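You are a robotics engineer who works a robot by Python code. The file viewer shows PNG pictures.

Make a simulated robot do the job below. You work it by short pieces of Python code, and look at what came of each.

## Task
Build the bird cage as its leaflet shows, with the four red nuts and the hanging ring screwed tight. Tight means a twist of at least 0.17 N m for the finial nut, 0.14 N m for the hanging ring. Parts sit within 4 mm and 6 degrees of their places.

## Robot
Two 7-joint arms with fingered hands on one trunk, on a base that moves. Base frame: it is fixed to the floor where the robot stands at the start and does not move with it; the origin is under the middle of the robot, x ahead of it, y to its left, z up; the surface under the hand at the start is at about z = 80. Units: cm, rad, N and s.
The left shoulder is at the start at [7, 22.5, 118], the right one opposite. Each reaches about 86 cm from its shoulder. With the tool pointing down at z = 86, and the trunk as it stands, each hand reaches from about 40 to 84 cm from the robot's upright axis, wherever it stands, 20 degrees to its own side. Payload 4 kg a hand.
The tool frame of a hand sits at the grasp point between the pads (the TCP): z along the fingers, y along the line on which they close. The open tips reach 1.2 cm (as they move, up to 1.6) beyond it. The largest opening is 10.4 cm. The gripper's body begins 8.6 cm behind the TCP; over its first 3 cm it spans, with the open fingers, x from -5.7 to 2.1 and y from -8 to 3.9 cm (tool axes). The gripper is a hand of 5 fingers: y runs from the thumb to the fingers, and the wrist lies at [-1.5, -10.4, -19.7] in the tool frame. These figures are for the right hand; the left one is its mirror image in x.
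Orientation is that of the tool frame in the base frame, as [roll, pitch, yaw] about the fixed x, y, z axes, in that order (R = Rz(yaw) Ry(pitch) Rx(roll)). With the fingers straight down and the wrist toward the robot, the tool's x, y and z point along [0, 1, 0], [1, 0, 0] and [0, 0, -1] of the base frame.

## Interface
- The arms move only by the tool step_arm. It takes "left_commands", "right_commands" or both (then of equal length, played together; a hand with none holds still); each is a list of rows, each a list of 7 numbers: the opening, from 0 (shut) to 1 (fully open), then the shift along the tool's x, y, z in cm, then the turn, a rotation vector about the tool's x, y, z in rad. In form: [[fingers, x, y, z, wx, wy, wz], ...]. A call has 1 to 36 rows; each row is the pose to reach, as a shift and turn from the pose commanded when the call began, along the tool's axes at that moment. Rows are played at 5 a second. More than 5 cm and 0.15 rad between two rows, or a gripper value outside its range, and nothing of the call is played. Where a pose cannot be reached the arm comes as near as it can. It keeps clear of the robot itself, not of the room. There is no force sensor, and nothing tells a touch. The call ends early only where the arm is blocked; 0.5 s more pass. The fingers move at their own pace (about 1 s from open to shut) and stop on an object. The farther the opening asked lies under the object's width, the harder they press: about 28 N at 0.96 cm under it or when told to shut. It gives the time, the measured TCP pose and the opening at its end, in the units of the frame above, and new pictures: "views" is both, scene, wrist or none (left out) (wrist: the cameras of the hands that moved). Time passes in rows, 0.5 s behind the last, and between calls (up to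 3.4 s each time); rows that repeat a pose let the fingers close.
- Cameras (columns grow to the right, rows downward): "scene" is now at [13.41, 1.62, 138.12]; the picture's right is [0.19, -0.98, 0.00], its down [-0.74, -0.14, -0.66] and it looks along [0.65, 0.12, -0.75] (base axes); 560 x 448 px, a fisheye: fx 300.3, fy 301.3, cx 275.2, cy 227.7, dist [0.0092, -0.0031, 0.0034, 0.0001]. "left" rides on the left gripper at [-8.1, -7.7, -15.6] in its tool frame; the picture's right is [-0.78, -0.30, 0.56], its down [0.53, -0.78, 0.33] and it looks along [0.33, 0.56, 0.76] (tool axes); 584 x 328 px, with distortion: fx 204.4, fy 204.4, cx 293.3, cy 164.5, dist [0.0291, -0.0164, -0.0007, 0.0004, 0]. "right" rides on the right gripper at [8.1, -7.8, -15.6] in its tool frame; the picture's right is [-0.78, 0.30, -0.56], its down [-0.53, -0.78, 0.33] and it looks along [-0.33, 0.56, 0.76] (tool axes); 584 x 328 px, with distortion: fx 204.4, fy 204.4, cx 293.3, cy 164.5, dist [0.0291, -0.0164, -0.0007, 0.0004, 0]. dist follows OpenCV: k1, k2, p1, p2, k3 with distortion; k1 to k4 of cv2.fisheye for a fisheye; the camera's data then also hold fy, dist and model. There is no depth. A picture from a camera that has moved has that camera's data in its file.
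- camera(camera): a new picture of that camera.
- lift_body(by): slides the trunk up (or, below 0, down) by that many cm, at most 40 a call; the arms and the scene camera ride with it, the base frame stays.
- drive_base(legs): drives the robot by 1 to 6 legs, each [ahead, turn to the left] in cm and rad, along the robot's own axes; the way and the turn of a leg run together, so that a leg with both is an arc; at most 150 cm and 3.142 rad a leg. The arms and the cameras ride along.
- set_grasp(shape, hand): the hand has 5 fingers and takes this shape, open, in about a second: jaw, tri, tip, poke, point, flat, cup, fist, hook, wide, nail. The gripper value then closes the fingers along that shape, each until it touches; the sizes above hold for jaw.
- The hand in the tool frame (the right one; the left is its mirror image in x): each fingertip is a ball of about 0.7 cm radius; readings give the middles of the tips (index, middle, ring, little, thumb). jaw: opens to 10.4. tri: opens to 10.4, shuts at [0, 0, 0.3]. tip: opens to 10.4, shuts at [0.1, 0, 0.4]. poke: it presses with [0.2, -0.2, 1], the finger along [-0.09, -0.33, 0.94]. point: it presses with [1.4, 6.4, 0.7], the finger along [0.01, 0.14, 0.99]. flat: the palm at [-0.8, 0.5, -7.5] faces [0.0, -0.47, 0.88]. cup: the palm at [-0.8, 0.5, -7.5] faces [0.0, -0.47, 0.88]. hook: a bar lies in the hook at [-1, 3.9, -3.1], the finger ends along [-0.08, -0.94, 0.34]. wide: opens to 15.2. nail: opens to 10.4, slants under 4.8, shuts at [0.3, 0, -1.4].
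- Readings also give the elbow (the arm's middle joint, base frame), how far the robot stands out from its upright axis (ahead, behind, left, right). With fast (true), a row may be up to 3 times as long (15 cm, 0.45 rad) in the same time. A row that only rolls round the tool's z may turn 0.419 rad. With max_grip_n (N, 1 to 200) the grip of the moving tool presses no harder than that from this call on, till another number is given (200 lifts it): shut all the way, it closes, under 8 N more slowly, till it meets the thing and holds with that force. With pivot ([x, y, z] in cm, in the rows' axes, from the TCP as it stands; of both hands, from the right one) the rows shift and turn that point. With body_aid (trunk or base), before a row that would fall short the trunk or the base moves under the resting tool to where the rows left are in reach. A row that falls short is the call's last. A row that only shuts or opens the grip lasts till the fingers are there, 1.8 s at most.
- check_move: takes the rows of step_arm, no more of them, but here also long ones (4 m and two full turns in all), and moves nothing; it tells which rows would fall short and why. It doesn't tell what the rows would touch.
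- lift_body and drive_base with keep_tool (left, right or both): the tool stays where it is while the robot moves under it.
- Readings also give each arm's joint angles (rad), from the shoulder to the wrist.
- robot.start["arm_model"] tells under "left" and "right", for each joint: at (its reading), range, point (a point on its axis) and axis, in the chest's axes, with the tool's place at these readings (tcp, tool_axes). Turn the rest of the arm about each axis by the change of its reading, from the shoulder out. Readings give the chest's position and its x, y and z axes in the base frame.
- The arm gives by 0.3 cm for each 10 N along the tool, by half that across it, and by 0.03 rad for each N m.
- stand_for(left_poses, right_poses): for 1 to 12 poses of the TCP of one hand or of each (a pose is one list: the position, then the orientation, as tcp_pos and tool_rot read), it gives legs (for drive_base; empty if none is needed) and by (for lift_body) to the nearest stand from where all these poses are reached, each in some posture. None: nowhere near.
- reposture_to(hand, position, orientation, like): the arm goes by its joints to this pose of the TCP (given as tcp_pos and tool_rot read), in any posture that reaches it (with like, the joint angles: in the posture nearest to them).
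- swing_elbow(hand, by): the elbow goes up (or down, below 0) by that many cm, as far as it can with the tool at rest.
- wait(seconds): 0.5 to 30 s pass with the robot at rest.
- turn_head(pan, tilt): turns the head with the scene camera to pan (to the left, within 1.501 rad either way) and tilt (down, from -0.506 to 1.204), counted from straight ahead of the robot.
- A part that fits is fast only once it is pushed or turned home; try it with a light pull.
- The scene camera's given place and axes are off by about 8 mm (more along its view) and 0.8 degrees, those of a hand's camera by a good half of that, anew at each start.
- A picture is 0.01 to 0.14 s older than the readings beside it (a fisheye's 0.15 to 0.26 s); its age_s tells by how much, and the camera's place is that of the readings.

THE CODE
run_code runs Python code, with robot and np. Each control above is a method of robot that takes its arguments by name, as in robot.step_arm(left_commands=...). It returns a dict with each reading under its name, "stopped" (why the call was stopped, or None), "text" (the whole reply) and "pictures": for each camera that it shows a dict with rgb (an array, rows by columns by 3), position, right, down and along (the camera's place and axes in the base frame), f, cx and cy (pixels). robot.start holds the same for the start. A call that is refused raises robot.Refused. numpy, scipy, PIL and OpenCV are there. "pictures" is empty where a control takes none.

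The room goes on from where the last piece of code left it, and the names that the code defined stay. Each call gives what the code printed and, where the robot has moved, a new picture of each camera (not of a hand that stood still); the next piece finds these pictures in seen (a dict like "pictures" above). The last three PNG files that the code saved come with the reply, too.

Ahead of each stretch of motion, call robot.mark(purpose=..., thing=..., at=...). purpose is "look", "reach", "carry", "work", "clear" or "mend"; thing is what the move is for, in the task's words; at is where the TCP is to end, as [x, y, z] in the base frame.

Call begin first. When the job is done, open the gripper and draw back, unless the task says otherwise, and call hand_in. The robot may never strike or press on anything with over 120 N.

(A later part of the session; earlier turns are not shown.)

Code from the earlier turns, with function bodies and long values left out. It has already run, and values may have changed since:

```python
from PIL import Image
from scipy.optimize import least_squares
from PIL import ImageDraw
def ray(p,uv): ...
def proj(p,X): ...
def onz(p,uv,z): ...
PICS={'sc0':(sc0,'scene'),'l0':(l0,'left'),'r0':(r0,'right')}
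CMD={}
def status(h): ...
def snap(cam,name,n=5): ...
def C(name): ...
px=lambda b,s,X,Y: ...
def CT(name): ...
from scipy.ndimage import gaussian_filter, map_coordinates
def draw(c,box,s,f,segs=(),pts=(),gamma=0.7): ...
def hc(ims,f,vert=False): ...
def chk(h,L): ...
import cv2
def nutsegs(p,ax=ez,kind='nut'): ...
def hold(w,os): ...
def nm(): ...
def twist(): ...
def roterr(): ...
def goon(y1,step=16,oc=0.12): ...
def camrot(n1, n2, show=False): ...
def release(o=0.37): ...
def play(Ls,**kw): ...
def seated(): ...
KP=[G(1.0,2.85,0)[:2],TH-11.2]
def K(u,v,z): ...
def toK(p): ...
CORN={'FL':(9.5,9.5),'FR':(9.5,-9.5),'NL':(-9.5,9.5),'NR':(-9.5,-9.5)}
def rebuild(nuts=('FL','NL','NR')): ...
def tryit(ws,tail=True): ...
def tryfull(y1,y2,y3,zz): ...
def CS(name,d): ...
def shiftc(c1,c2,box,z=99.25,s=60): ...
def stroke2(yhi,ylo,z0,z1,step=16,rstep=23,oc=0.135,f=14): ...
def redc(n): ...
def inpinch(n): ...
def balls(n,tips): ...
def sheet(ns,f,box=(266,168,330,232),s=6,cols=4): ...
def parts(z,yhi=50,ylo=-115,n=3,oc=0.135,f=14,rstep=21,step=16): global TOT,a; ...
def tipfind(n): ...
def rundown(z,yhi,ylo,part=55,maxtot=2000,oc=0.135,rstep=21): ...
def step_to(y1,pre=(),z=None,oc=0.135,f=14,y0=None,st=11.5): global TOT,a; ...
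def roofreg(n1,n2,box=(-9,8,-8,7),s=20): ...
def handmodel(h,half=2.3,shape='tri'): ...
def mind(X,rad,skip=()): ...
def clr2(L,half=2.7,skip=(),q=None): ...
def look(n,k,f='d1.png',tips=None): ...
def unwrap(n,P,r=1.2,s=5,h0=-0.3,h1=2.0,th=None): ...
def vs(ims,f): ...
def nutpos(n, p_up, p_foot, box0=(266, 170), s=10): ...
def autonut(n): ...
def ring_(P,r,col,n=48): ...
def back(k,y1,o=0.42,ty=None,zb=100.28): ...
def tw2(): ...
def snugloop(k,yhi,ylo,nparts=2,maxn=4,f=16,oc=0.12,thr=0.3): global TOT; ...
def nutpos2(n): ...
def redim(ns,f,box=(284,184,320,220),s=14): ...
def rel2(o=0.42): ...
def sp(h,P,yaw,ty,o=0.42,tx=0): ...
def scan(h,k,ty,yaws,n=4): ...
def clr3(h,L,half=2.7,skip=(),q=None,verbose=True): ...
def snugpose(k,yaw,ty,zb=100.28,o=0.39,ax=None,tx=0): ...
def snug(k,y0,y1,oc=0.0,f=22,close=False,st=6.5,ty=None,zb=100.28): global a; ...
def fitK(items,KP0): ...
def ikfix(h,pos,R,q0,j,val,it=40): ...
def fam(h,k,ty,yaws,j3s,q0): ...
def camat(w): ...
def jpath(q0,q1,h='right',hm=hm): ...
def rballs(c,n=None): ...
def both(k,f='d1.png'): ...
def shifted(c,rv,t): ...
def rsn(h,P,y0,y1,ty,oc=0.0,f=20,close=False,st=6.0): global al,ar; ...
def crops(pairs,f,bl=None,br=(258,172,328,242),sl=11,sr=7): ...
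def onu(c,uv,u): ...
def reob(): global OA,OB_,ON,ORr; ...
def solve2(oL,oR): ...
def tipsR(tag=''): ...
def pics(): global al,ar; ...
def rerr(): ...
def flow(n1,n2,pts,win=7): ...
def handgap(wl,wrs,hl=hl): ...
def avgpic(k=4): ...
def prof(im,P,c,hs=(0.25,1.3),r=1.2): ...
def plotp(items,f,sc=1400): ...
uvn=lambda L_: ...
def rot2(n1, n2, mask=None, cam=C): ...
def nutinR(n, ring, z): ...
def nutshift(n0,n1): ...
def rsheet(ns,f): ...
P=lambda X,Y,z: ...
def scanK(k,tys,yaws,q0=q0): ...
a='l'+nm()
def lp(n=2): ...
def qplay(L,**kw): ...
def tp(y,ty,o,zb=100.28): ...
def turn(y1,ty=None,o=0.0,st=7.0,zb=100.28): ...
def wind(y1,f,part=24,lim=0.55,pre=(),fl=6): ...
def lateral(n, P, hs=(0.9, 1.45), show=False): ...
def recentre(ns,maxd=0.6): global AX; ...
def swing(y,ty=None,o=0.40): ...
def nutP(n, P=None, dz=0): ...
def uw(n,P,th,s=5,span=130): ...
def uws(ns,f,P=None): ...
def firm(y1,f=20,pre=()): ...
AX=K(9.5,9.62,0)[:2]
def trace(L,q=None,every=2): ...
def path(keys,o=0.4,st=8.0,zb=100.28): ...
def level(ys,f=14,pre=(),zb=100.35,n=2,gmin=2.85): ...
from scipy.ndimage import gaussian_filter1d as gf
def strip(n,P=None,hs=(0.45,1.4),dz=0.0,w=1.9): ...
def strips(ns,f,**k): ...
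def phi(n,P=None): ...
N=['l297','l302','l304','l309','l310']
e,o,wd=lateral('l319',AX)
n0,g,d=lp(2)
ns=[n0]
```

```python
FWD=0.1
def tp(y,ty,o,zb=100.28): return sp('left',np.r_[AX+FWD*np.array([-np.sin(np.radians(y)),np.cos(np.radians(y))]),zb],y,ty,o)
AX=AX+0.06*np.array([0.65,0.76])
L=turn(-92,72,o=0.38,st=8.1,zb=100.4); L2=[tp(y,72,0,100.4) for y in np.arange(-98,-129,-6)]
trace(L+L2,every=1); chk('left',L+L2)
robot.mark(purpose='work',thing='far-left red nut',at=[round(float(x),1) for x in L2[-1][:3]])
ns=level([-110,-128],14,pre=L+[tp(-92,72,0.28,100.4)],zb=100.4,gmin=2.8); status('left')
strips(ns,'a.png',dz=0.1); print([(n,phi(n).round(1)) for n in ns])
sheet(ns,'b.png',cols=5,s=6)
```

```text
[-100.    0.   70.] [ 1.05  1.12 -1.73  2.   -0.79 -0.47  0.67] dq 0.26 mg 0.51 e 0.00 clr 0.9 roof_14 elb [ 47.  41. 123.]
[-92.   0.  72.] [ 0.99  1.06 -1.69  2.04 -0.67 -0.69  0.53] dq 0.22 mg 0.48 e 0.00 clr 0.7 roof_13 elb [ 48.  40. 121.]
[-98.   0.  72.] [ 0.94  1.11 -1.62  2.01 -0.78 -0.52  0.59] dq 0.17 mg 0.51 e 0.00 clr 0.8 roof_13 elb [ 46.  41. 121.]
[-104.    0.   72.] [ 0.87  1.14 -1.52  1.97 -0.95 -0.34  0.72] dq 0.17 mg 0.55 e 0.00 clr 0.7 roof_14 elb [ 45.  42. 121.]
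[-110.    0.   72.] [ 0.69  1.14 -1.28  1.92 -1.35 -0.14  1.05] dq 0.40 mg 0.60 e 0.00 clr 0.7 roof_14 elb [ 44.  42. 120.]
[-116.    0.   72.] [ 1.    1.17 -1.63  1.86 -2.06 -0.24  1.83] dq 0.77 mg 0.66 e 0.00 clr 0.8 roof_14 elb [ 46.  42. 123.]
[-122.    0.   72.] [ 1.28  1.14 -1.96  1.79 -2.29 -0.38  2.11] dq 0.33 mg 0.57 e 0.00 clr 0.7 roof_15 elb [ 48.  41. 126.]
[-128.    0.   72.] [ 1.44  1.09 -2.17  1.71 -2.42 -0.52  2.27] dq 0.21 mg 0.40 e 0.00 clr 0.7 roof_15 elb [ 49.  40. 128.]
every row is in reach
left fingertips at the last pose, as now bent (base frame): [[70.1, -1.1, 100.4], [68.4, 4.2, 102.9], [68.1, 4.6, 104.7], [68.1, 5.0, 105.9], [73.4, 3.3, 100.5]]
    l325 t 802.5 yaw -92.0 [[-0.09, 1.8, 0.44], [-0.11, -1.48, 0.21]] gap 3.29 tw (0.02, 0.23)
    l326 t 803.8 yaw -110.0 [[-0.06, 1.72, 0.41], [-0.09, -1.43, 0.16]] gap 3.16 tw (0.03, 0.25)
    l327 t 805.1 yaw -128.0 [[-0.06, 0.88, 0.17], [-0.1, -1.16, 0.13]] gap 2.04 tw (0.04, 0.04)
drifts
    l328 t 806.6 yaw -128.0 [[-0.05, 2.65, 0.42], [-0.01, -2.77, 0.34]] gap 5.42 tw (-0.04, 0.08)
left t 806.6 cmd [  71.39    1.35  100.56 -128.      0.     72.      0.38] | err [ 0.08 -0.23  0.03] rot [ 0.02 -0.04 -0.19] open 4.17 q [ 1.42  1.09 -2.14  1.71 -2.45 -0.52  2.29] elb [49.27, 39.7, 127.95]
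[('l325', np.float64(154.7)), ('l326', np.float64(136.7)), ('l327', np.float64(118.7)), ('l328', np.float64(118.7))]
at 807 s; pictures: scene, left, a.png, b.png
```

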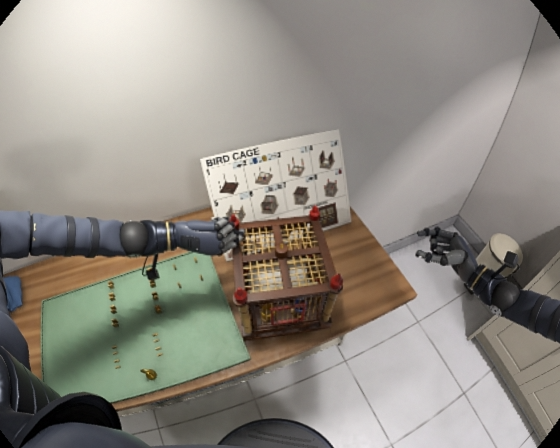

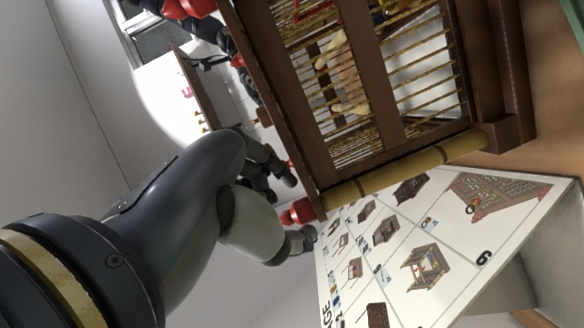

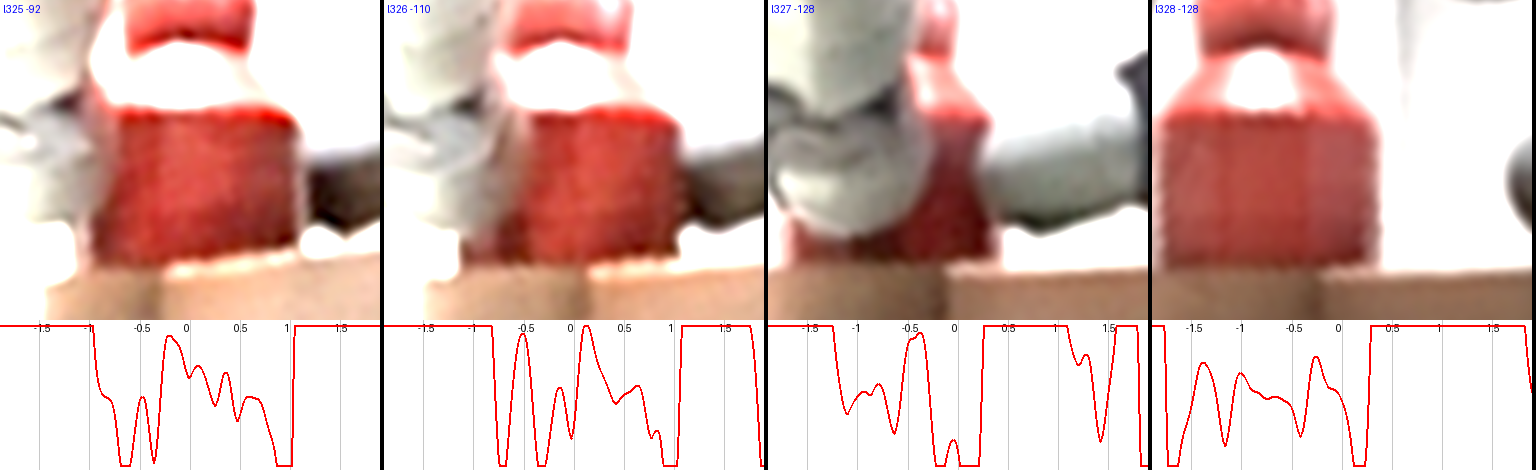

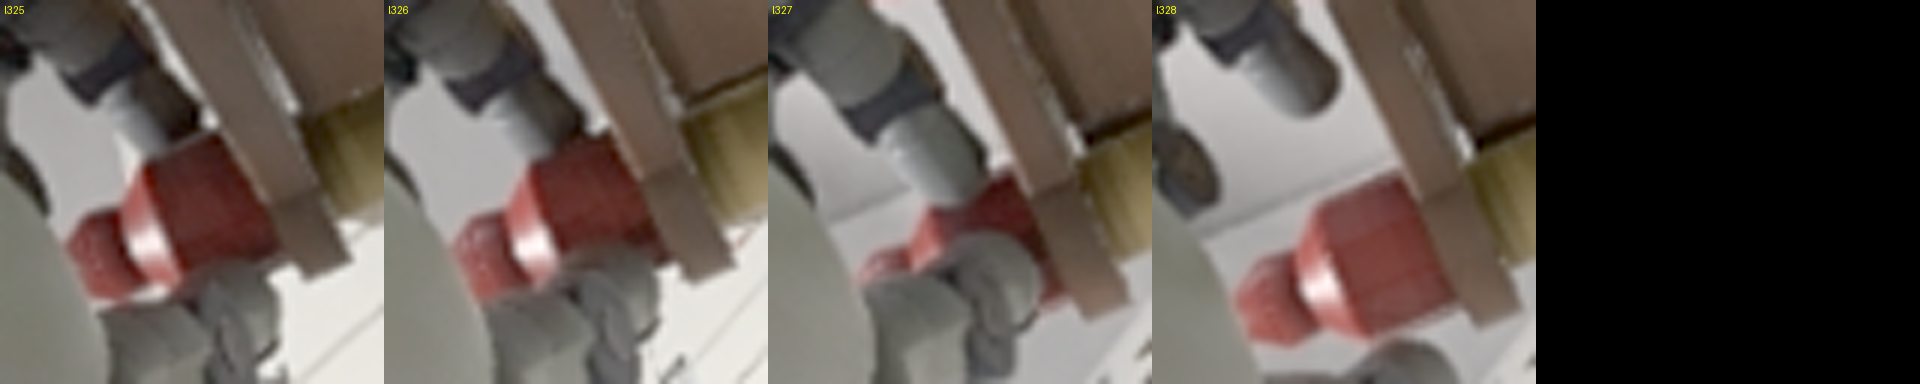

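```python
for n,(p,cam) in PICS.items():
    if cam=='left' and n[1:].isdigit() and 196<=int(n[1:])<=241 and 'read' in p:
        w=p['cmd']['left']; TT=np.array(p['read']['left_fingertips']); T=TT[[0,4]]; d=T[0]-T[1]
        print(n,p['read']['time_s'],p['read'].get('left_shape'),w.round(2).tolist(),'gap',np.linalg.norm(d).round(2),'d',d[[0,2]].round(2),'tw',round((TT[0,0]+TT[1,0])/2-TT[4,0],2))
```

```text
l196 579.5 tri [75.34, -16.75, 101.52, 50.0, 0.0, 0.0, 0.16] gap 3.25 d [-0.88 -0.03] tw -0.03
l197 580.8 tri [75.37, -16.56, 101.47, 50.0, 0.0, 0.0, 0.16] gap 3.26 d [-0.86  0.05] tw 0.01
l198 585.0 tri [75.17, -16.5, 100.92, -115.0, 0.0, 0.0, 0.16] gap 3.26 d [-0.86  0.05] tw -0.03
l199 592.1 tri [75.16, -16.5, 100.6, -115.0, 0.0, 0.0, 0.14] gap 3.04 d [-0.7  0.1] tw 0.18
l200 599.0 tri [75.16, -16.5, 100.6, -115.0, 0.0, 0.0, 0.14] gap 2.89 d [-0.77 -0.06] tw 0.07
l201 607.0 tri [75.16, -16.5, 100.58, -115.0, 0.0, 0.0, 0.14] gap 2.97 d [-0.93  0.06] tw -0.02
l202 614.7 tri [75.16, -16.5, 100.58, -115.0, 0.0, 0.0, 0.14] gap 2.97 d [-0.93  0.06] tw -0.02
l203 620.4 tri [75.19, -16.72, 100.55, -5.0, 0.0, 0.0, 0.14] gap 2.38 d [-0.64  0.05] tw 0.32
l204 622.5 tri [75.16, -16.69, 100.55, -23.0, 0.0, 0.0, 0.14] gap 3.14 d [-0.87  0.1 ] tw 0.03
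l205 623.9 tri [75.12, -16.6, 100.55, -69.0, 0.0, 0.0, 0.14] gap 2.96 d [-0.76  0.07] tw 0.12
l206 625.5 tri [75.16, -16.5, 100.55, -115.0, 0.0, 0.0, 0.14] gap 2.9 d [-0.73  0.16] tw 0.17
l207 630.8 tri [75.19, -16.72, 100.55, -5.0, 0.0, 0.0, 0.14] gap 2.49 d [-0.68  0.16] tw 0.26
l208 630.8 tri [75.19, -16.72, 100.55, -5.0, 0.0, 0.0, 0.14] gap 2.49 d [-0.68  0.16] tw 0.26
l209 632.4 tri [75.26, -16.51, 100.55, -40.0, 0.0, 0.0, 0.14] gap 3.11 d [-0.57  0.  ] tw 0.31
l210 633.6 tri [75.26, -16.48, 100.55, -58.0, 0.0, 0.0, 0.14] gap 3.43 d [-0.85  0.1 ] tw -0.01
l211 635.1 tri [75.3, -16.4, 100.52, -115.0, 0.0, 0.0, 0.14] gap 2.93 d [-0.79  0.14] tw 0.11
l212 640.7 tri [75.29, -16.56, 100.52, -5.0, 0.0, 0.0, 0.14] gap 2.44 d [-0.45  0.14] tw 0.37
l213 642.7 tri [75.26, -16.48, 100.52, -60.0, 0.0, 0.0, 0.14] gap 2.96 d [-0.66  0.22] tw 0.24
l214 644.5 tri [75.3, -16.4, 100.52, -115.0, 0.0, 0.0, 0.14] gap 2.67 d [-1.09  0.11] tw -0.09
l215 649.7 tri [75.29, -16.56, 100.52, -5.0, 0.0, 0.0, 0.14] gap 2.33 d [-0.33  0.12] tw 0.51
l216 651.1 tri [75.27, -16.52, 100.52, -32.0, 0.0, 0.0, 0.14] gap 3.09 d [-0.98  0.06] tw -0.02
l217 652.2 tri [75.26, -16.48, 100.52, -60.0, 0.0, 0.0, 0.14] gap 2.33 d [-0.53 -0.03] tw 0.3
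l218 654.5 tri [75.27, -16.43, 100.52, -88.0, 0.0, 0.0, 0.14] gap 3.01 d [-0.85  0.17] tw 0.08
l219 655.6 tri [75.3, -16.4, 100.52, -115.0, 0.0, 0.0, 0.14] gap 2.66 d [-0.61  0.23] tw 0.28
l220 656.6 tri [75.3, -16.4, 100.52, -115.0, 0.0, 0.0, 0.39] gap 5.66 d [-0.87  0.17] tw 0.05
l221 662.6 tip [75.68, -16.21, 100.58, -50.0, -0.0, 43.0, 0.42] gap 5.46 d [-0.02  0.1 ] tw 0.42
l222 664.5 tip [75.64, -16.15, 100.58, -68.0, 0.0, 43.0, 0.12] gap 2.75 d [0.05 0.21] tw 0.51
l223 665.9 tip [75.63, -16.05, 100.58, -98.0, 0.0, 43.0, 0.12] gap 2.77 d [-0.05  0.17] tw 0.36
l224 669.0 tip [75.75, -16.26, 100.58, -26.0, 0.0, 43.0, 0.42] gap 5.89 d [-0.03  0.12] tw 0.36
l225 671.3 tip [75.65, -16.17, 100.58, -62.0, 0.0, 43.0, 0.12] gap 2.82 d [-0.13  0.03] tw 0.38
l226 672.8 tip [75.63, -16.05, 100.58, -98.0, 0.0, 43.0, 0.12] gap 2.67 d [0.12 0.15] tw 0.58
l227 678.5 tip [75.65, -16.17, 100.58, -62.0, 0.0, 43.0, 0.12] gap 2.7 d [-0.02  0.09] tw 0.43
l228 680.2 tip [75.63, -16.05, 100.58, -98.0, 0.0, 43.0, 0.12] gap 2.8 d [0.09 0.2 ] tw 0.56
l229 683.9 tip [75.75, -16.26, 100.58, -26.0, 0.0, 43.0, 0.42] gap 5.89 d [-0.01  0.  ] tw 0.42
l230 685.8 tip [75.69, -16.23, 100.58, -44.0, 0.0, 43.0, 0.12] gap 2.65 d [0.05 0.11] tw 0.57
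l231 687.1 tip [75.65, -16.17, 100.58, -62.0, 0.0, 43.0, 0.0] gap 2.71 d [0.1  0.19] tw 0.56
l232 688.5 tip [75.63, -16.11, 100.58, -80.0, 0.0, 43.0, 0.0] gap 2.57 d [0.18 0.21] tw 0.61
l233 689.7 tip [75.63, -16.05, 100.58, -98.0, 0.0, 43.0, 0.0] gap 2.55 d [0.26 0.17] tw 0.64
l234 691.3 tip [75.63, -16.05, 100.58, -98.0, 0.0, 43.0, 0.42] gap 5.86 d [-0.05  0.09] tw 0.37
l235 693.5 tip [75.75, -16.26, 100.58, -26.0, 0.0, 43.0, 0.42] gap 5.86 d [-0.05  0.09] tw 0.37
l236 696.0 tip [75.69, -16.23, 100.58, -44.0, 0.0, 43.0, 0.0] gap 2.48 d [0.03 0.19] tw 0.46
l237 697.1 tip [75.65, -16.17, 100.58, -62.0, 0.0, 43.0, 0.0] gap 2.71 d [0.33 0.3 ] tw 0.74
l238 698.1 tip [75.64, -16.13, 100.58, -74.0, 0.0, 43.0, 0.0] gap 2.62 d [0.59 0.32] tw 1.01
l239 699.0 tip [75.63, -16.09, 100.58, -86.0, 0.0, 43.0, 0.0] gap 2.57 d [0.7  0.26] tw 1.12
l240 700.1 tip [75.63, -16.09, 100.58, -86.0, 0.0, 43.0, 0.42] gap 5.9 d [-0.03  0.1 ] tw 0.42
l241 702.4 tip [75.81, -16.11, 100.57, -38.0, 0.0, 44.0, 0.42] gap 5.96 d [0.06 0.14] tw 0.46
at 807 s; pictures: none, as the robot has not moved
```

```python
PF=np.array([75.82,-16.1])
for f,N in (('a.png',['l221','l224','l229','l230','l231']),('b.png',['l232','l233','l234','l235','l236']),('c.png',['l237','l238','l239','l240','l241'])):
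    strips(N,f,P=PF,hs=(0.2,1.0)); print([(n,float(phi(n,PF).round(1))) for n in N])
```

```text
[('l221', 195.5), ('l224', 219.6), ('l229', 219.6), ('l230', 201.6), ('l231', 183.5)]
[('l232', 165.5), ('l233', 147.5), ('l234', 147.5), ('l235', 219.6), ('l236', 201.6)]
[('l237', 183.5), ('l238', 171.5), ('l239', 159.5), ('l240', 159.5), ('l241', 207.5)]
at 807 s; pictures: a.png, b.png, c.png
```

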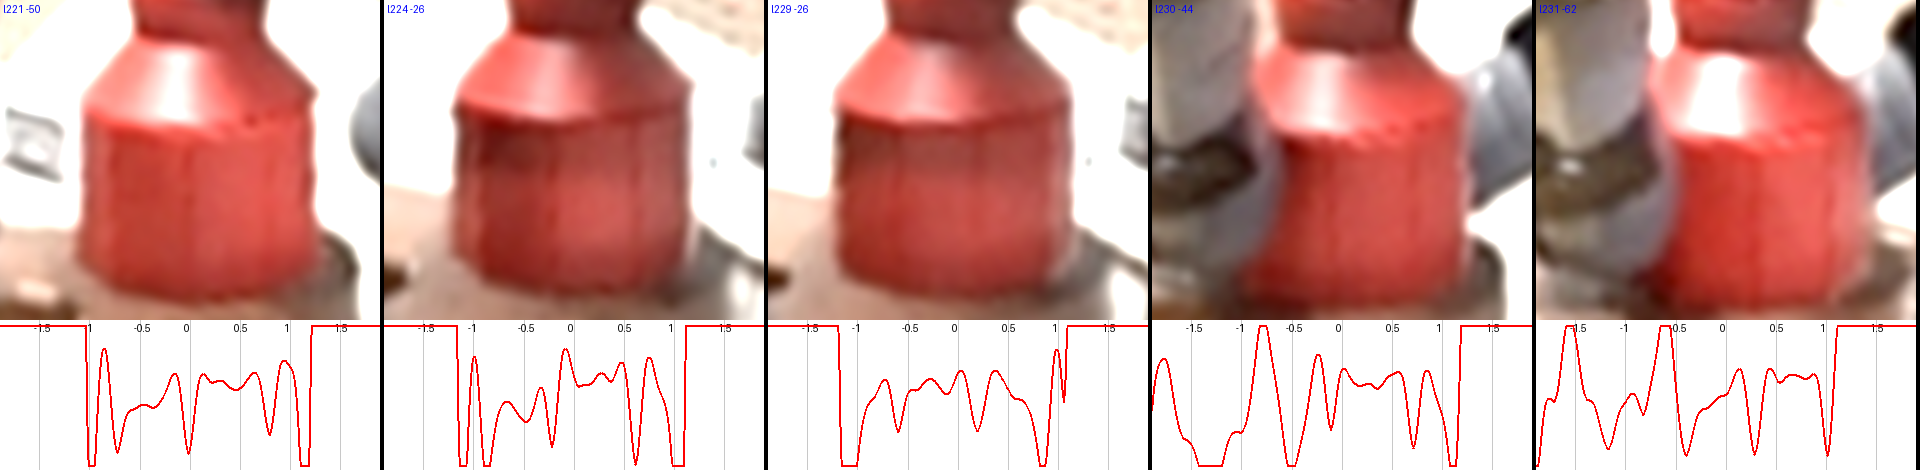

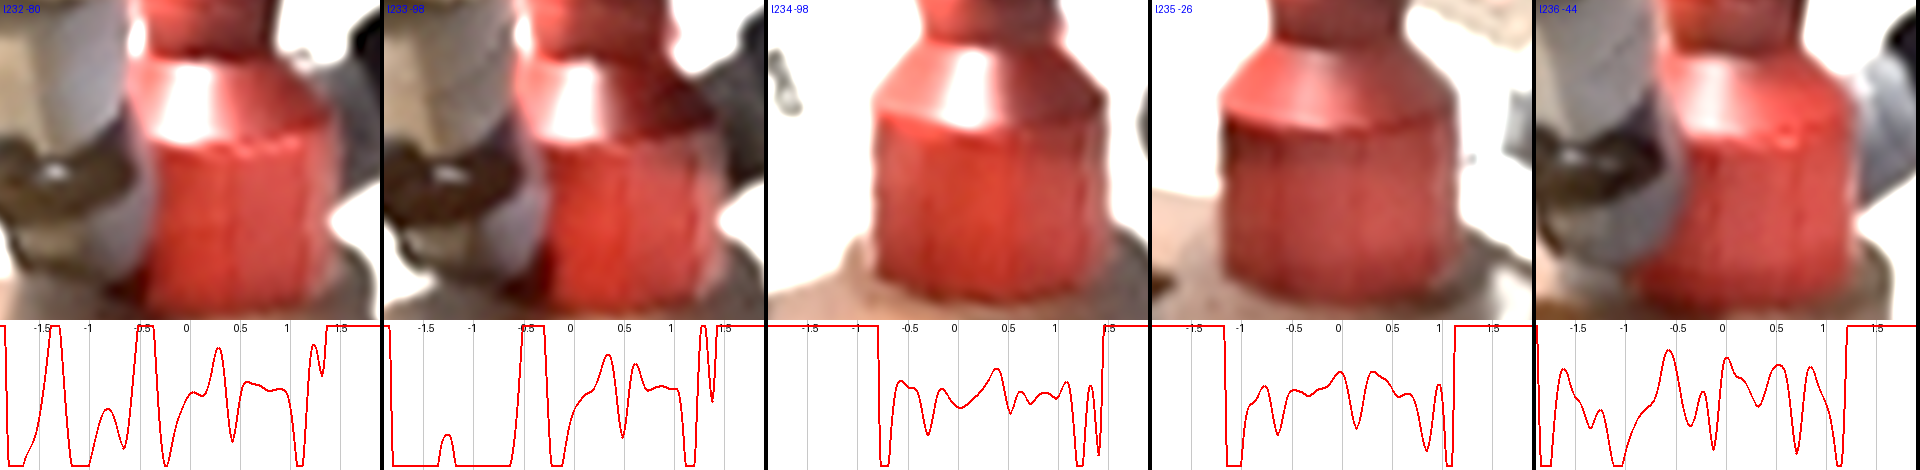

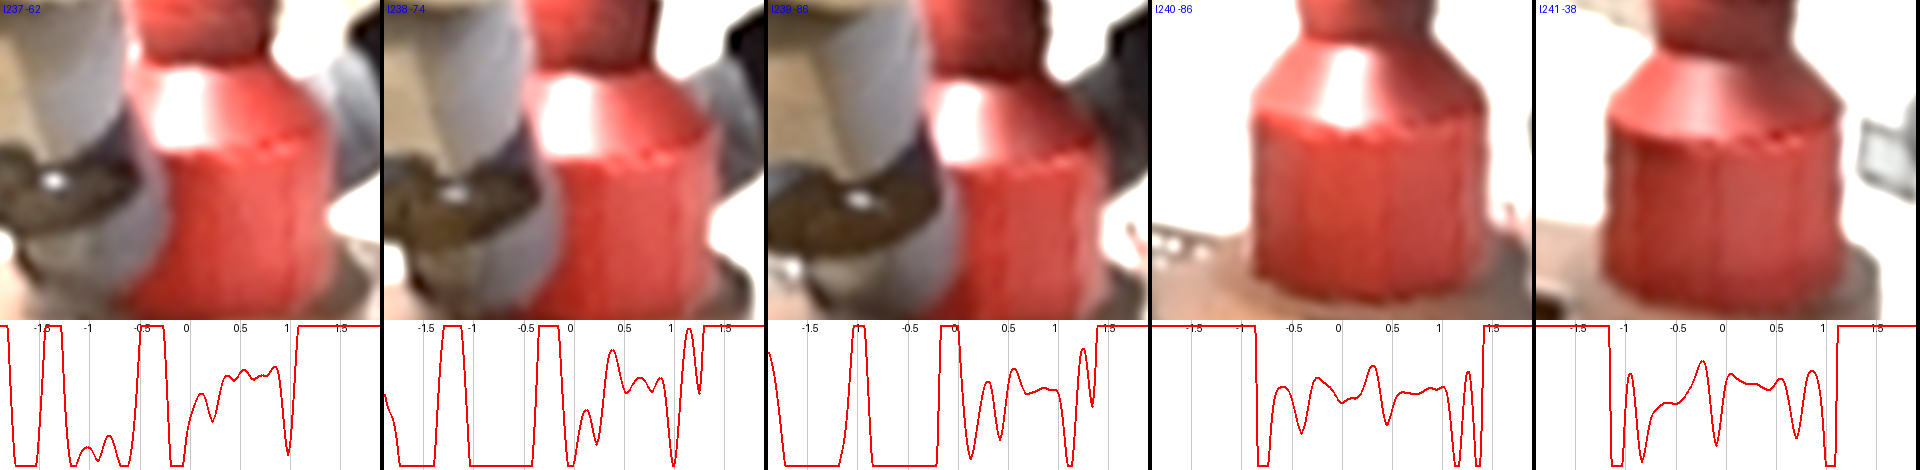

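```python
for n,(p,cam) in PICS.items():
    if cam=='left' and n[1:].isdigit() and 244<=int(n[1:])<=293 and 'read' in p:
        w=p['cmd']['right']; T=np.array(p['read']['right_fingertips'])[[0,4]]; d=T[0]-T[1]
        print(n,p['read']['time_s'],w.round(2).tolist(),'gap',np.linalg.norm(d).round(2),'d',d[[0,2]].round(2),'mean',T.mean(0).round(2))
N=['l277','l279','l281','l283','l285','l287','l289','l291']
sheet(N,'a.png',box=(320,150,420,240),s=4,cols=4)
```

```text
l244 708.8 [71.0, -30.0, 105.47, -45.0, 38.0, 74.0, 0.12] gap 2.75 d [0.7  0.06] mean [ 0.32 -0.03  0.38]
l246 715.8 [73.59, -25.65, 103.2, -2.0, 0.0, 80.0, 1.0] gap 11.82 d [-0.01  0.13] mean [ 0.02 -0.01  0.12]
l248 725.5 [73.87, -17.78, 100.31, -2.0, -0.0, 80.0, 0.42] gap 5.89 d [0.05 0.18] mean [-0.03 -0.05  0.33]
l250 727.4 [73.79, -18.02, 100.26, -2.0, 0.0, 80.0, 0.0] gap 1.68 d [0.06 0.16] mean [0.04 0.18 0.39]
l252 730.0 [73.79, -18.02, 100.26, -2.0, 0.0, 80.0, 0.45] gap 6.22 d [-0.01  0.19] mean [-0.04 -0.09  0.32]
l255 730.0 [73.79, -18.02, 100.26, -2.0, 0.0, 80.0, 0.45] gap 6.22 d [-0.01  0.19] mean [-0.04 -0.09  0.32]
l256 730.0 [73.79, -18.02, 100.26, -2.0, 0.0, 80.0, 0.45] gap 6.22 d [-0.01  0.19] mean [-0.04 -0.09  0.32]
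l257 730.0 [73.79, -18.02, 100.26, -2.0, 0.0, 80.0, 0.45] gap 6.22 d [-0.01  0.19] mean [-0.04 -0.09  0.32]
l259 737.2 [72.77, -20.38, 100.26, -4.0, 0.0, 80.0, 0.45] gap 6.14 d [-0.08  0.15] mean [-0.01 -0.05  0.34]
l261 738.7 [72.77, -20.38, 100.26, -4.0, 0.0, 80.0, 0.0] gap 3.54 d [-0.02  0.05] mean [ 0.01 -0.06  0.36]
l263 739.2 [72.77, -20.38, 100.26, -4.0, 0.0, 80.0, 0.0] gap 3.47 d [0.05 0.04] mean [ 0.05 -0.1   0.36]
l265 740.3 [72.67, -20.36, 100.26, -20.0, 0.0, 80.0, 0.0] gap 3.19 d [0.05 0.17] mean [-0.03  0.12  0.34]
l267 740.8 [72.67, -20.36, 100.26, -20.0, 0.0, 80.0, 0.0] gap 3.19 d [0.05 0.17] mean [-0.03  0.12  0.34]
l269 741.4 [72.67, -20.36, 100.61, -20.0, 0.0, 80.0, 0.0] gap 3.23 d [0.11 0.25] mean [-0.06  0.1   0.3 ]
l271 742.4 [72.67, -20.36, 100.61, -20.0, 0.0, 80.0, 0.0] gap 3.28 d [0.08 0.17] mean [-0.05  0.07  0.34]
l273 743.0 [72.67, -20.36, 101.01, -20.0, 0.0, 80.0, 0.0] gap 3.38 d [0.29 0.  ] mean [-0.08 -0.05  0.33]
l275 744.0 [72.67, -20.36, 101.01, -20.0, 0.0, 80.0, 0.0] gap 3.34 d [0.18 0.04] mean [-0.03 -0.03  0.31]
l277 747.6 [72.75, -20.42, 100.31, -2.0, 0.0, 80.0, 0.42] gap 5.85 d [-0.1   0.13] mean [-0.07 -0.03  0.36]
l279 749.8 [72.6, -20.39, 100.31, -26.0, 0.0, 80.0, 0.0] gap 3.29 d [0.01 0.27] mean [-0.02  0.18  0.32]
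l281 751.2 [72.6, -20.39, 100.31, -26.0, 0.0, 80.0, 0.42] gap 5.8 d [0.12 0.2 ] mean [-0.06 -0.02  0.28]
l283 754.1 [72.73, -20.5, 100.23, -4.0, 0.0, 80.0, 0.0] gap 2.98 d [0.04 0.16] mean [ 0.04 -0.21  0.38]
l285 754.8 [72.73, -20.5, 100.98, -4.0, 0.0, 80.0, 0.0] gap 3.07 d [0.09 0.18] mean [-0.04 -0.18  0.42]
l287 756.8 [72.89, -20.33, 100.31, 6.0, 0.0, 80.0, 0.42] gap 5.8 d [-0.01  0.14] mean [ 0.02 -0.05  0.34]
l289 758.5 [72.89, -20.33, 100.31, 6.0, 0.0, 80.0, 0.0] gap 3.5 d [-0.07  0.17] mean [0.02 0.   0.36]
l291 760.7 [72.69, -20.3, 100.31, -27.0, 0.0, 80.0, 0.42] gap 5.95 d [-0.12  0.05] mean [ 0.05 -0.05  0.32]
at 807 s; pictures: a.png
```

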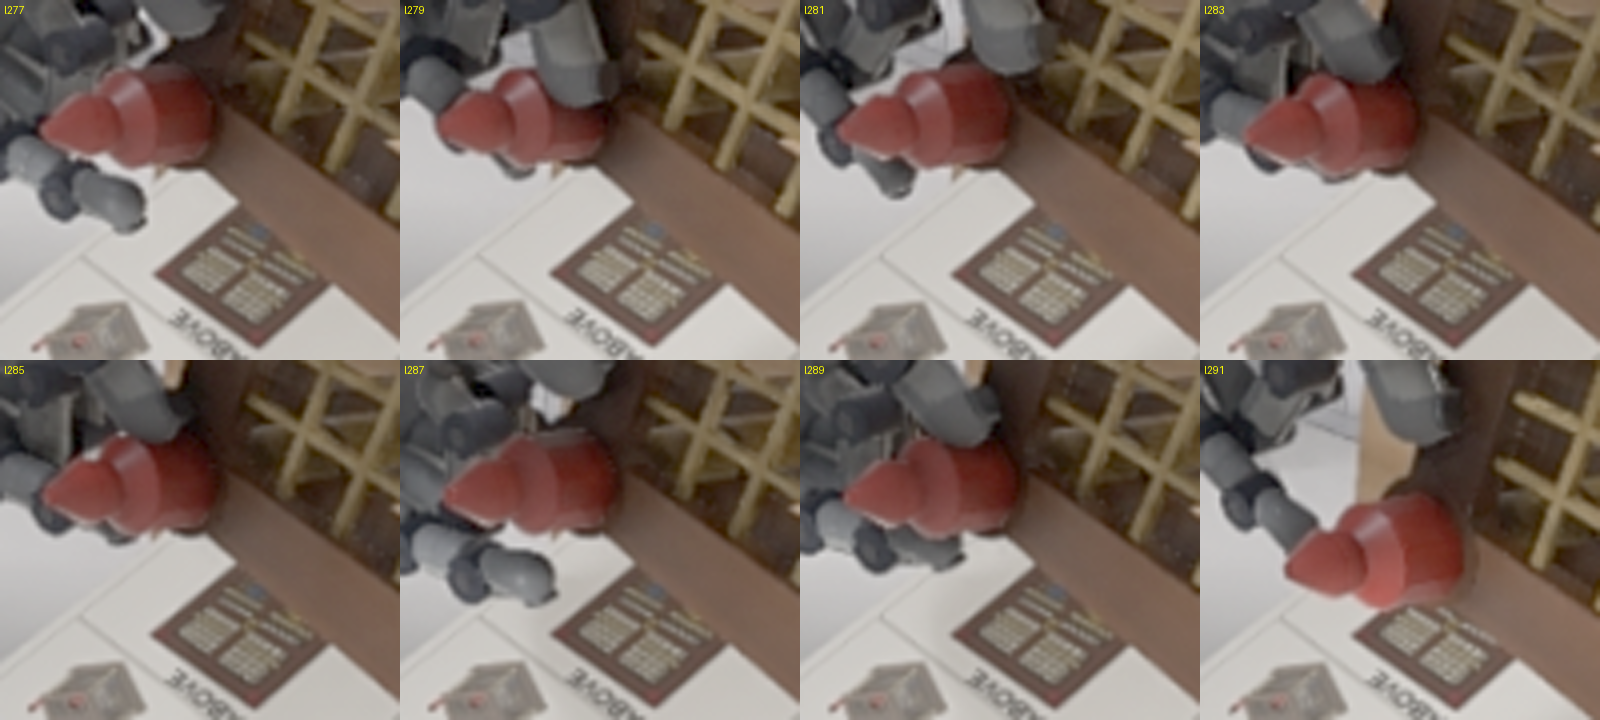

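```python
s_='s'+nm(); snap('scene',s_)
draw(C(s_),(215,200,365,350),6,'a.png',[],[K(*CORN[k],100.9) for k in CORN]+[K(0,0,101.35)],gamma=0.8)
a=lp(8)[0]
Image.fromarray(cv2.resize((255*(PICS[a][0]['rgb']/255.)**0.7).astype(np.uint8),None,fx=2.5,fy=2.5,interpolation=cv2.INTER_CUBIC)).save('b.png'); print(s_,KP,AX)
```

```text
Traceback (most recent call last):
  File "code428", line 2, in <module>
    draw(C(s_),(215,200,365,350),6,'a.png',[],[K(*CORN[k],100.9) for k in CORN]+[K(0,0,101.35)],gamma=0.8)
    ~~~~^^^^^^^^^^^^^^^^^^^^^^^^^^^^^^^^^^^^^^^^^^^^^^^^^^^^^^^^^^^^^^^^^^^^^^^^^^^^^^^^^^^^^^^^^^^^^^^^^^
  File "code138", line 9, in draw
    q=T(p[0])[0]; D.ellipse([q[0]-2,q[1]-2,q[0]+2,q[1]+2],outline='cyan'); D.text((q[0]+4,q[1]-12),p[1],fill='cyan')
      ~^^^^^^
  File "code138", line 3, in <lambda>
    T=lambda X:(proj(c,np.atleast_2d(np.array(X,float)))+0.5-np.array(box[:2]))*s
                ~~~~^^^^^^^^^^^^^^^^^^^^^^^^^^^^^^^^^^^^
  File "code2", line 19, in proj
    c=(X.reshape(-1,3)-p['position'])@camR(p)
       ~~~~~~~~~^^^^^^
ValueError: cannot reshape array of size 1 into shape (3)
at 807 s; pictures: none, as the robot has not moved
```

```python
def kdraw(n,f='a.png'): draw(C(n),(215,200,365,350),6,f,[],[(K(*CORN[k],100.9),k) for k in CORN]+[(K(0,0,101.35),'c')],gamma=0.8)
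kdraw(s_)
a=lp(8)[0]
Image.fromarray(cv2.resize((255*(PICS[a][0]['rgb']/255.)**0.7).astype(np.uint8),None,fx=2.5,fy=2.5,interpolation=cv2.INTER_CUBIC)).save('b.png'); print(s_,KP,AX)
```

```text
l330 t 806.6 yaw -128.0 [[-0.05, 2.65, 0.42], [-0.01, -2.77, 0.34]] gap 5.42 tw (-0.04, 0.08)
s329 [array([62.93, -9.26]), np.float64(5.113673509923058)] [71.57  1.21]
at 807 s; pictures: a.png, b.png
```

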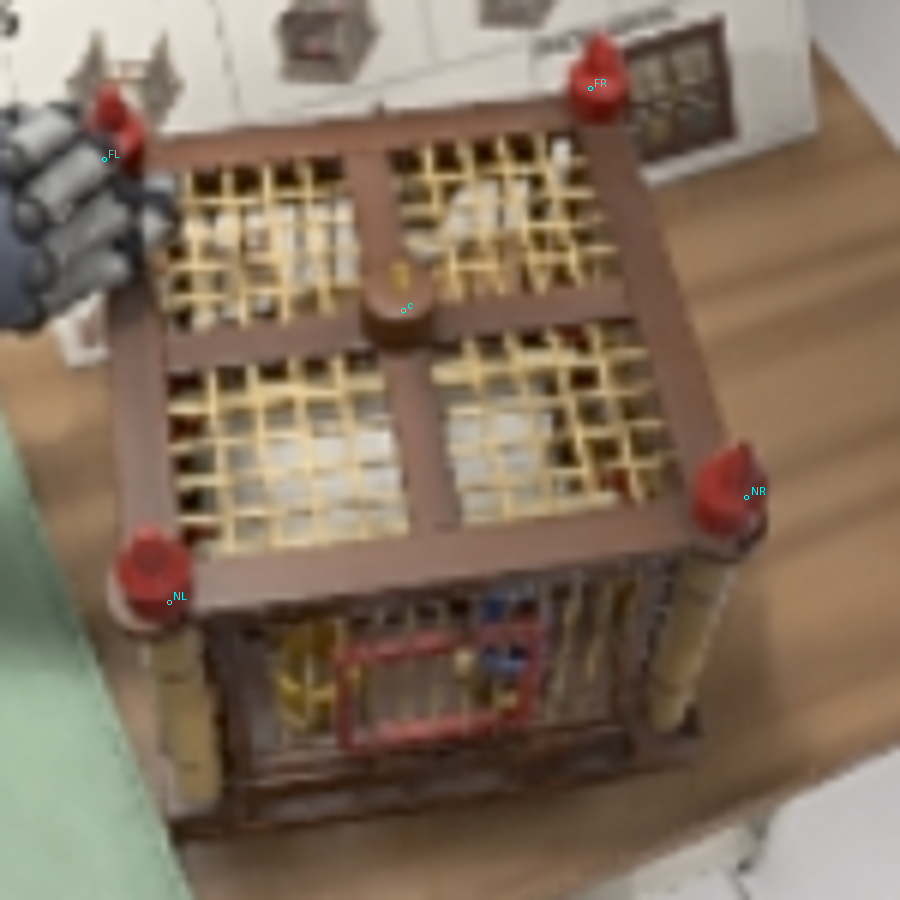

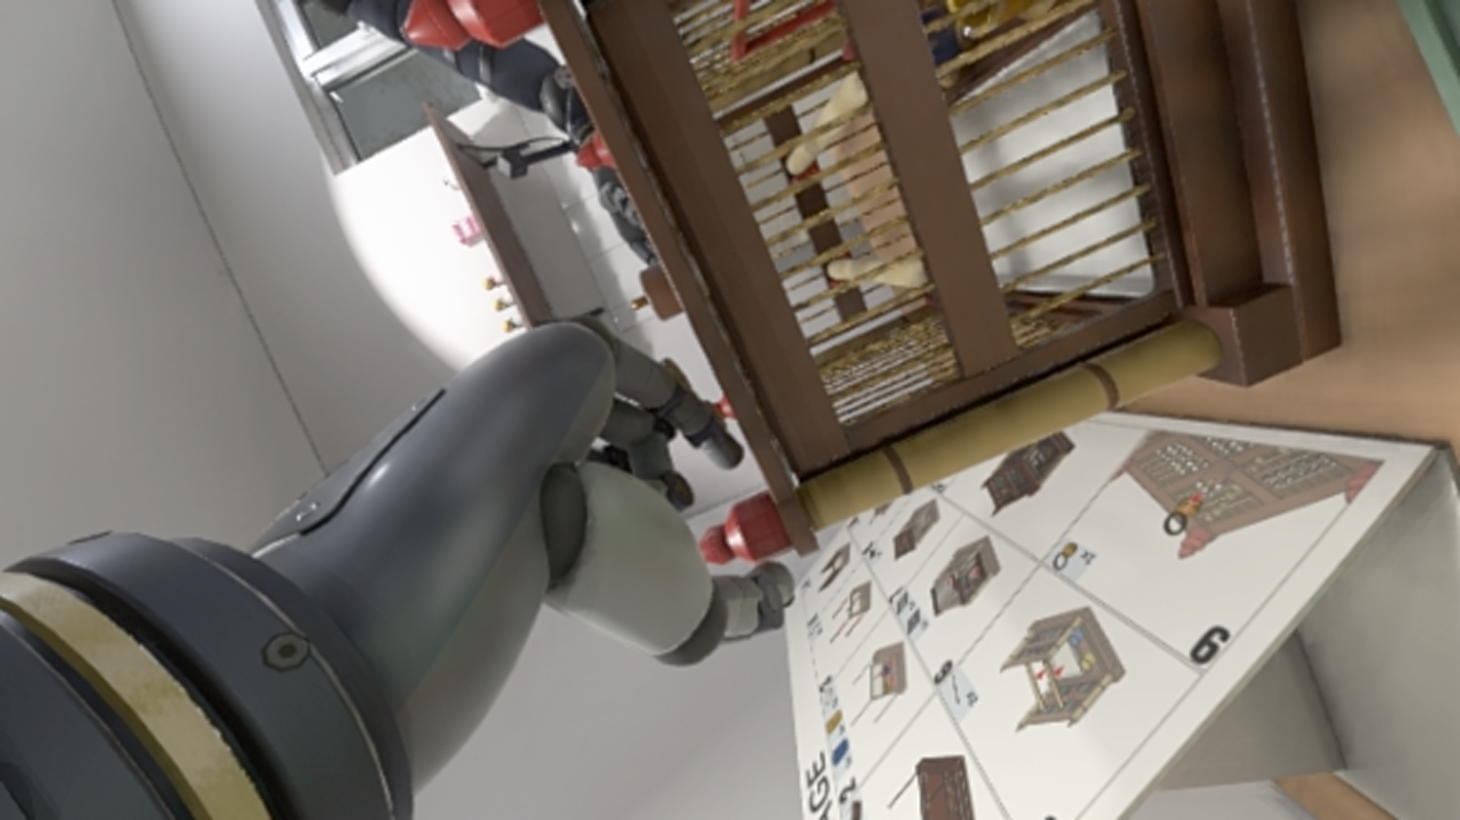

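```python
Ps=lambda n,X,Y,z:onz(C(n),px((215,200),6,X,Y),z)
old=[np.array(KP[0]),KP[1]]
print('before (s294):'); fitK([(CORN['NL'],Ps('s294',172,598,100.9),1),(CORN['NR'],Ps('s294',745,497,100.9),1),(CORN['FR'],Ps('s294',592,96,100.9),1),((0,0),Ps('s294',405,308,101.35),1)],[63,-9.3,5]); print(K(9.5,9.5,0))
fitK([(CORN['NL'],Ps(s_,154,577,100.9),1),(CORN['NR'],Ps(s_,729,493,100.9),1),(CORN['FR'],Ps(s_,599,92,100.9),1),((0,0),Ps(s_,398,303,101.35),1)],[63,-9.3,2]); print(K(9.5,9.5,0))
strips(['l330'],'a.png',P=K(9.5,9.5,0)[:2],dz=0.1); print(phi('l330',K(9.5,9.5,0)[:2]))
segs=[]
for k in CORN: segs+=nutsegs(K(*CORN[k],99.4))+[(K(*CORN[k],99.3),K(*CORN[k],81),'white')]
segs+=[(K(0,0,99.3),K(0,0,102.5),'white')]
draw(CT('l330'),(150,0,550,240),4,'b.png',segs,(),gamma=0.7)
```

```text
before (s294):
[62.88 -9.3   4.66] [-0.1   0.15 -0.12 -0.04  0.34 -0.13 -0.12  0.02]
[71.58  0.94  0.  ]
[63.38 -9.15  2.57] [-0.11  0.12 -0.25 -0.05  0.27 -0.03  0.09 -0.04]
[72.44  0.76  0.  ]
120.23749024255937
at 807 s; pictures: a.png, b.png
```

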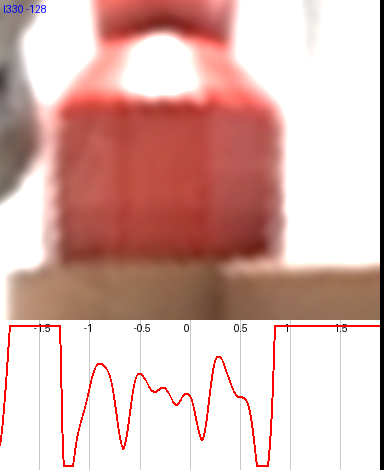

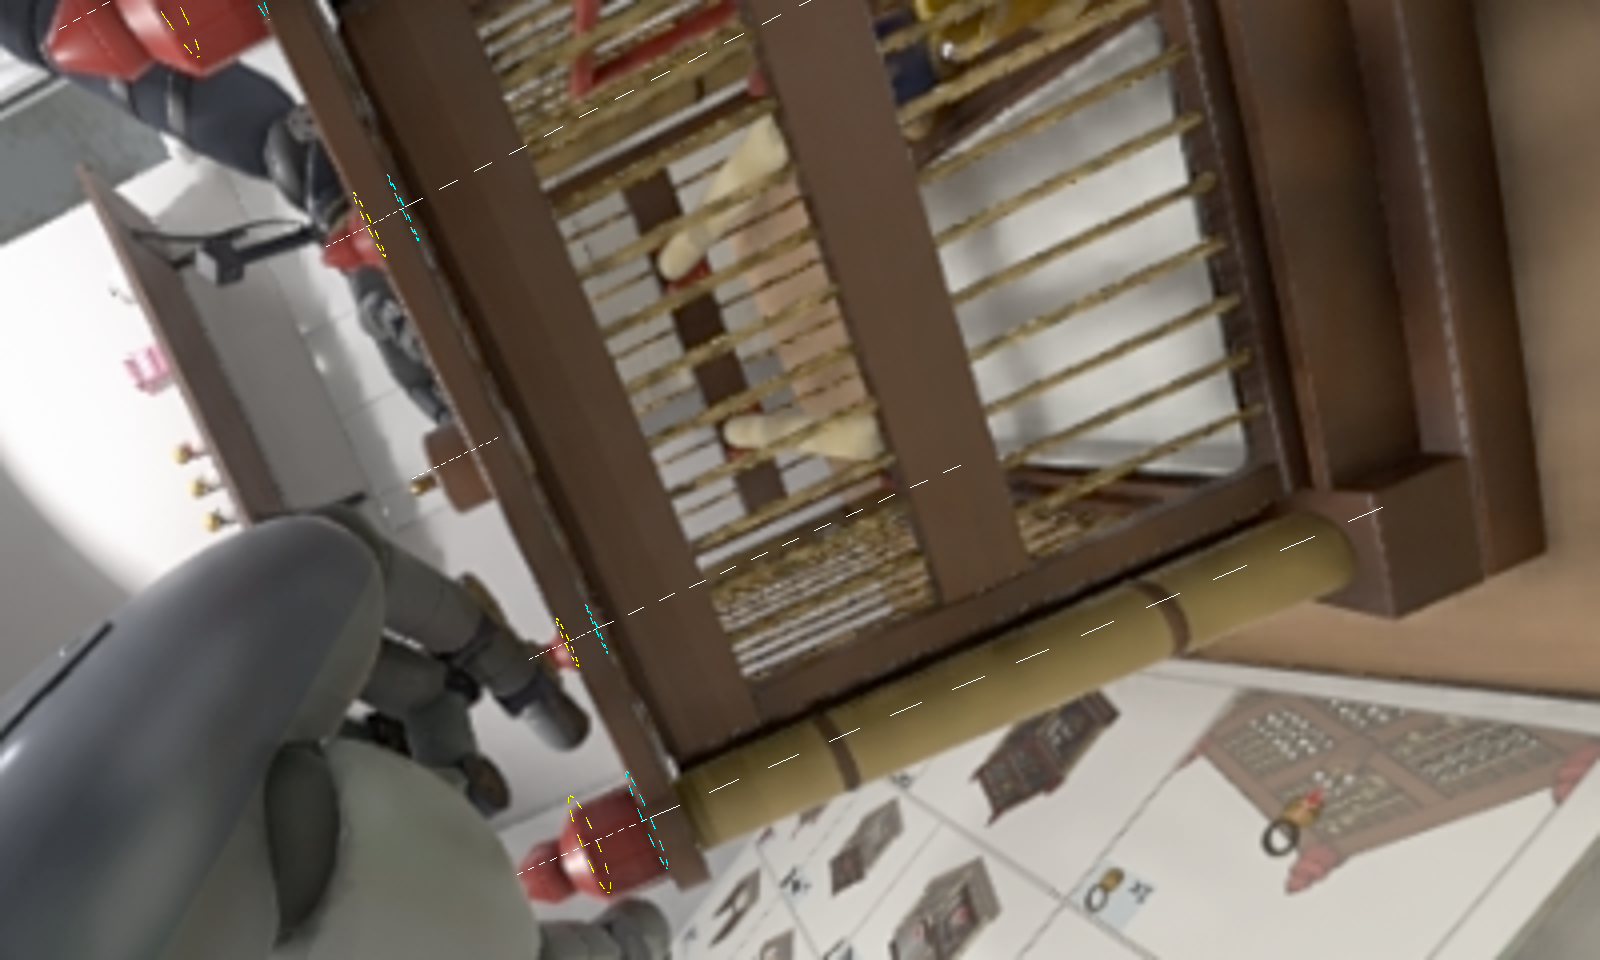

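```python
def bear(n,uv):
    c=CT(n); r_=ray(c,np.array(uv,float)); r_=r_[1] if isinstance(r_,tuple) else r_; return c['position'][:2],np.array(r_).ravel()[:2]/np.linalg.norm(np.array(r_).ravel()[:2])
def fitB(n,items,prior,wp=0.15):
    B=[(uv,)+bear(n,q)+(w,) for uv,q,w in items]
    def f(x):
        KP[0]=x[:2]; KP[1]=x[2]; r=[]
        for uv,o,d,w in B: v=K(*uv,0)[:2]-o; r.append(w*(d[0]*v[1]-d[1]*v[0]))
        return np.r_[r,wp*(x[:2]-prior[:2]),wp*0.2*(x[2]-prior[2])]
    s=least_squares(f,prior); r=f(s.x); print(s.x.round(2),r.round(2))
q=lambda X,Y:px((150,0),4,X,Y)
cF=CT('l330'); PFL=np.array([72.66,0.88,100.3]); uvF=proj(cF,PFL[None])[0]
fitB('l330',[(CORN['NL'],q(47,53),1),(CORN['NR'],q(322,259),0.6),((0,0),q(412,489),0.8),(CORN['FL'],uvF,1.5)],np.array([63.5,-9.05,2.57]))
print(K(9.5,9.5,0)); reob()
AX=K(9.5,9.5,0)[:2]; FWD=0.05
L=[tp(y,72,0,100.4) for y in (-130,-138,-146,-154,-160)]; trace(L,every=1); chk('left',L)
```

```text
[63.65 -9.08  2.83] [ 0.    0.   -0.02  0.    0.02 -0.    0.01]
[72.67  0.88  0.  ]
[-130.    0.   72.] [ 1.49  1.05 -2.23  1.65 -2.44 -0.58  2.32] dq 0.09 mg 0.34 e 0.00 clr 0.7 roof_15 elb [ 50.  39. 129.]
[-138.    0.   72.] [ 1.57  0.97 -2.36  1.53 -2.54 -0.77  2.43] dq 0.19 mg 0.21 e 0.00 clr 0.8 roof_15 elb [ 52.  37. 130.]
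[-146.    0.   72.] [ 1.59  0.89 -2.43  1.4  -2.62 -0.96  2.5 ] dq 0.19 mg 0.14 e 0.00 clr 0.7 roof_16 elb [ 53.  35. 130.]
[-154.    0.   72.] [ 1.58  0.81 -2.46  1.25 -2.68 -1.14  2.54] dq 0.19 mg 0.10 e 0.00 clr 0.8 roof_16 elb [ 55.  33. 130.]
[-160.    0.   72.] [ 1.56  0.75 -2.47  1.13 -2.71 -1.28  2.56] dq 0.14 mg 0.09 e 0.00 clr 0.9 roof_16 elb [ 56.  31. 130.]
every row is in reach
left fingertips at the last pose, as now bent (base frame): [[70.3, -0.2, 100.4], [71.5, 5.2, 102.9], [71.5, 5.7, 104.7], [71.8, 5.9, 105.9], [75.3, 1.7, 100.5]]
at 807 s; pictures: scene
```

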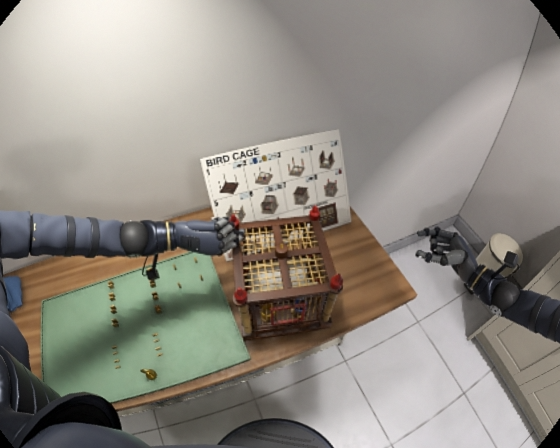

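```python
FWD=0.18
def pulse(y0,dy=27,f=25,pre=(),ty=None,zb=100.4,nrow=2):
    ty=CMD['left'][5] if ty is None else ty; ns=[]
    qplay(list(pre)+[tp(y0,ty,0.28,zb),tp(y0,ty,0.0,zb)],max_grip_n=6); a,g,d=lp(3); ns.append(a)
    if g>3.15:
        L=[tp(y0-1,ty,0,zb)]+[tp(y0-dy*(i+1)/nrow,ty,0,zb) for i in range(nrow)]+[tp(y0-dy-0.3,ty,0,zb),tp(y0-dy-0.3,ty,0.38,zb)]
        qplay(L,max_grip_n=f,fast=True)
    else: print('pinch off centre'); qplay(hold(CMD['left'],[0.38]))
    a,g,d=lp(10); ns.append(a); return ns
robot.mark(purpose='work',thing='far-left red nut',at=[round(float(x),1) for x in tp(-157,72,0)[:3]])
ns=pulse(-130,pre=[tp(-129,72,0.36,100.4)]); status('left')
strips(ns,'a.png',dz=0.1); print([(n,phi(n).round(1)) for n in ns])
s_='s'+nm(); snap('scene',s_); kdraw(s_,'b.png')
```

```text
l331 t 808.8 yaw -130.0 [[-0.01, 1.7, 0.45], [0.06, -1.67, 0.36]] gap 3.37 tw (-0.07, 0.09)
    l332 t 811.1 yaw -157.3 [[-0.02, 2.67, 0.42], [0.05, -2.85, 0.27]] gap 5.52 tw (-0.07, 0.15)
left t 811.1 cmd [  72.61    1.01  100.56 -157.3     0.     72.      0.38] | err [-0.07 -0.1   0.02] rot [ 0.26 -0.25 -0.27] open 3.95 q [ 1.52  0.81 -2.36  1.18 -2.79 -1.2   2.61] elb [54.66, 32.24, 129.06]
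[('l331', np.float64(116.6)), ('l332', np.float64(89.3))]
at 811 s; pictures: scene, left, a.png, b.png
```

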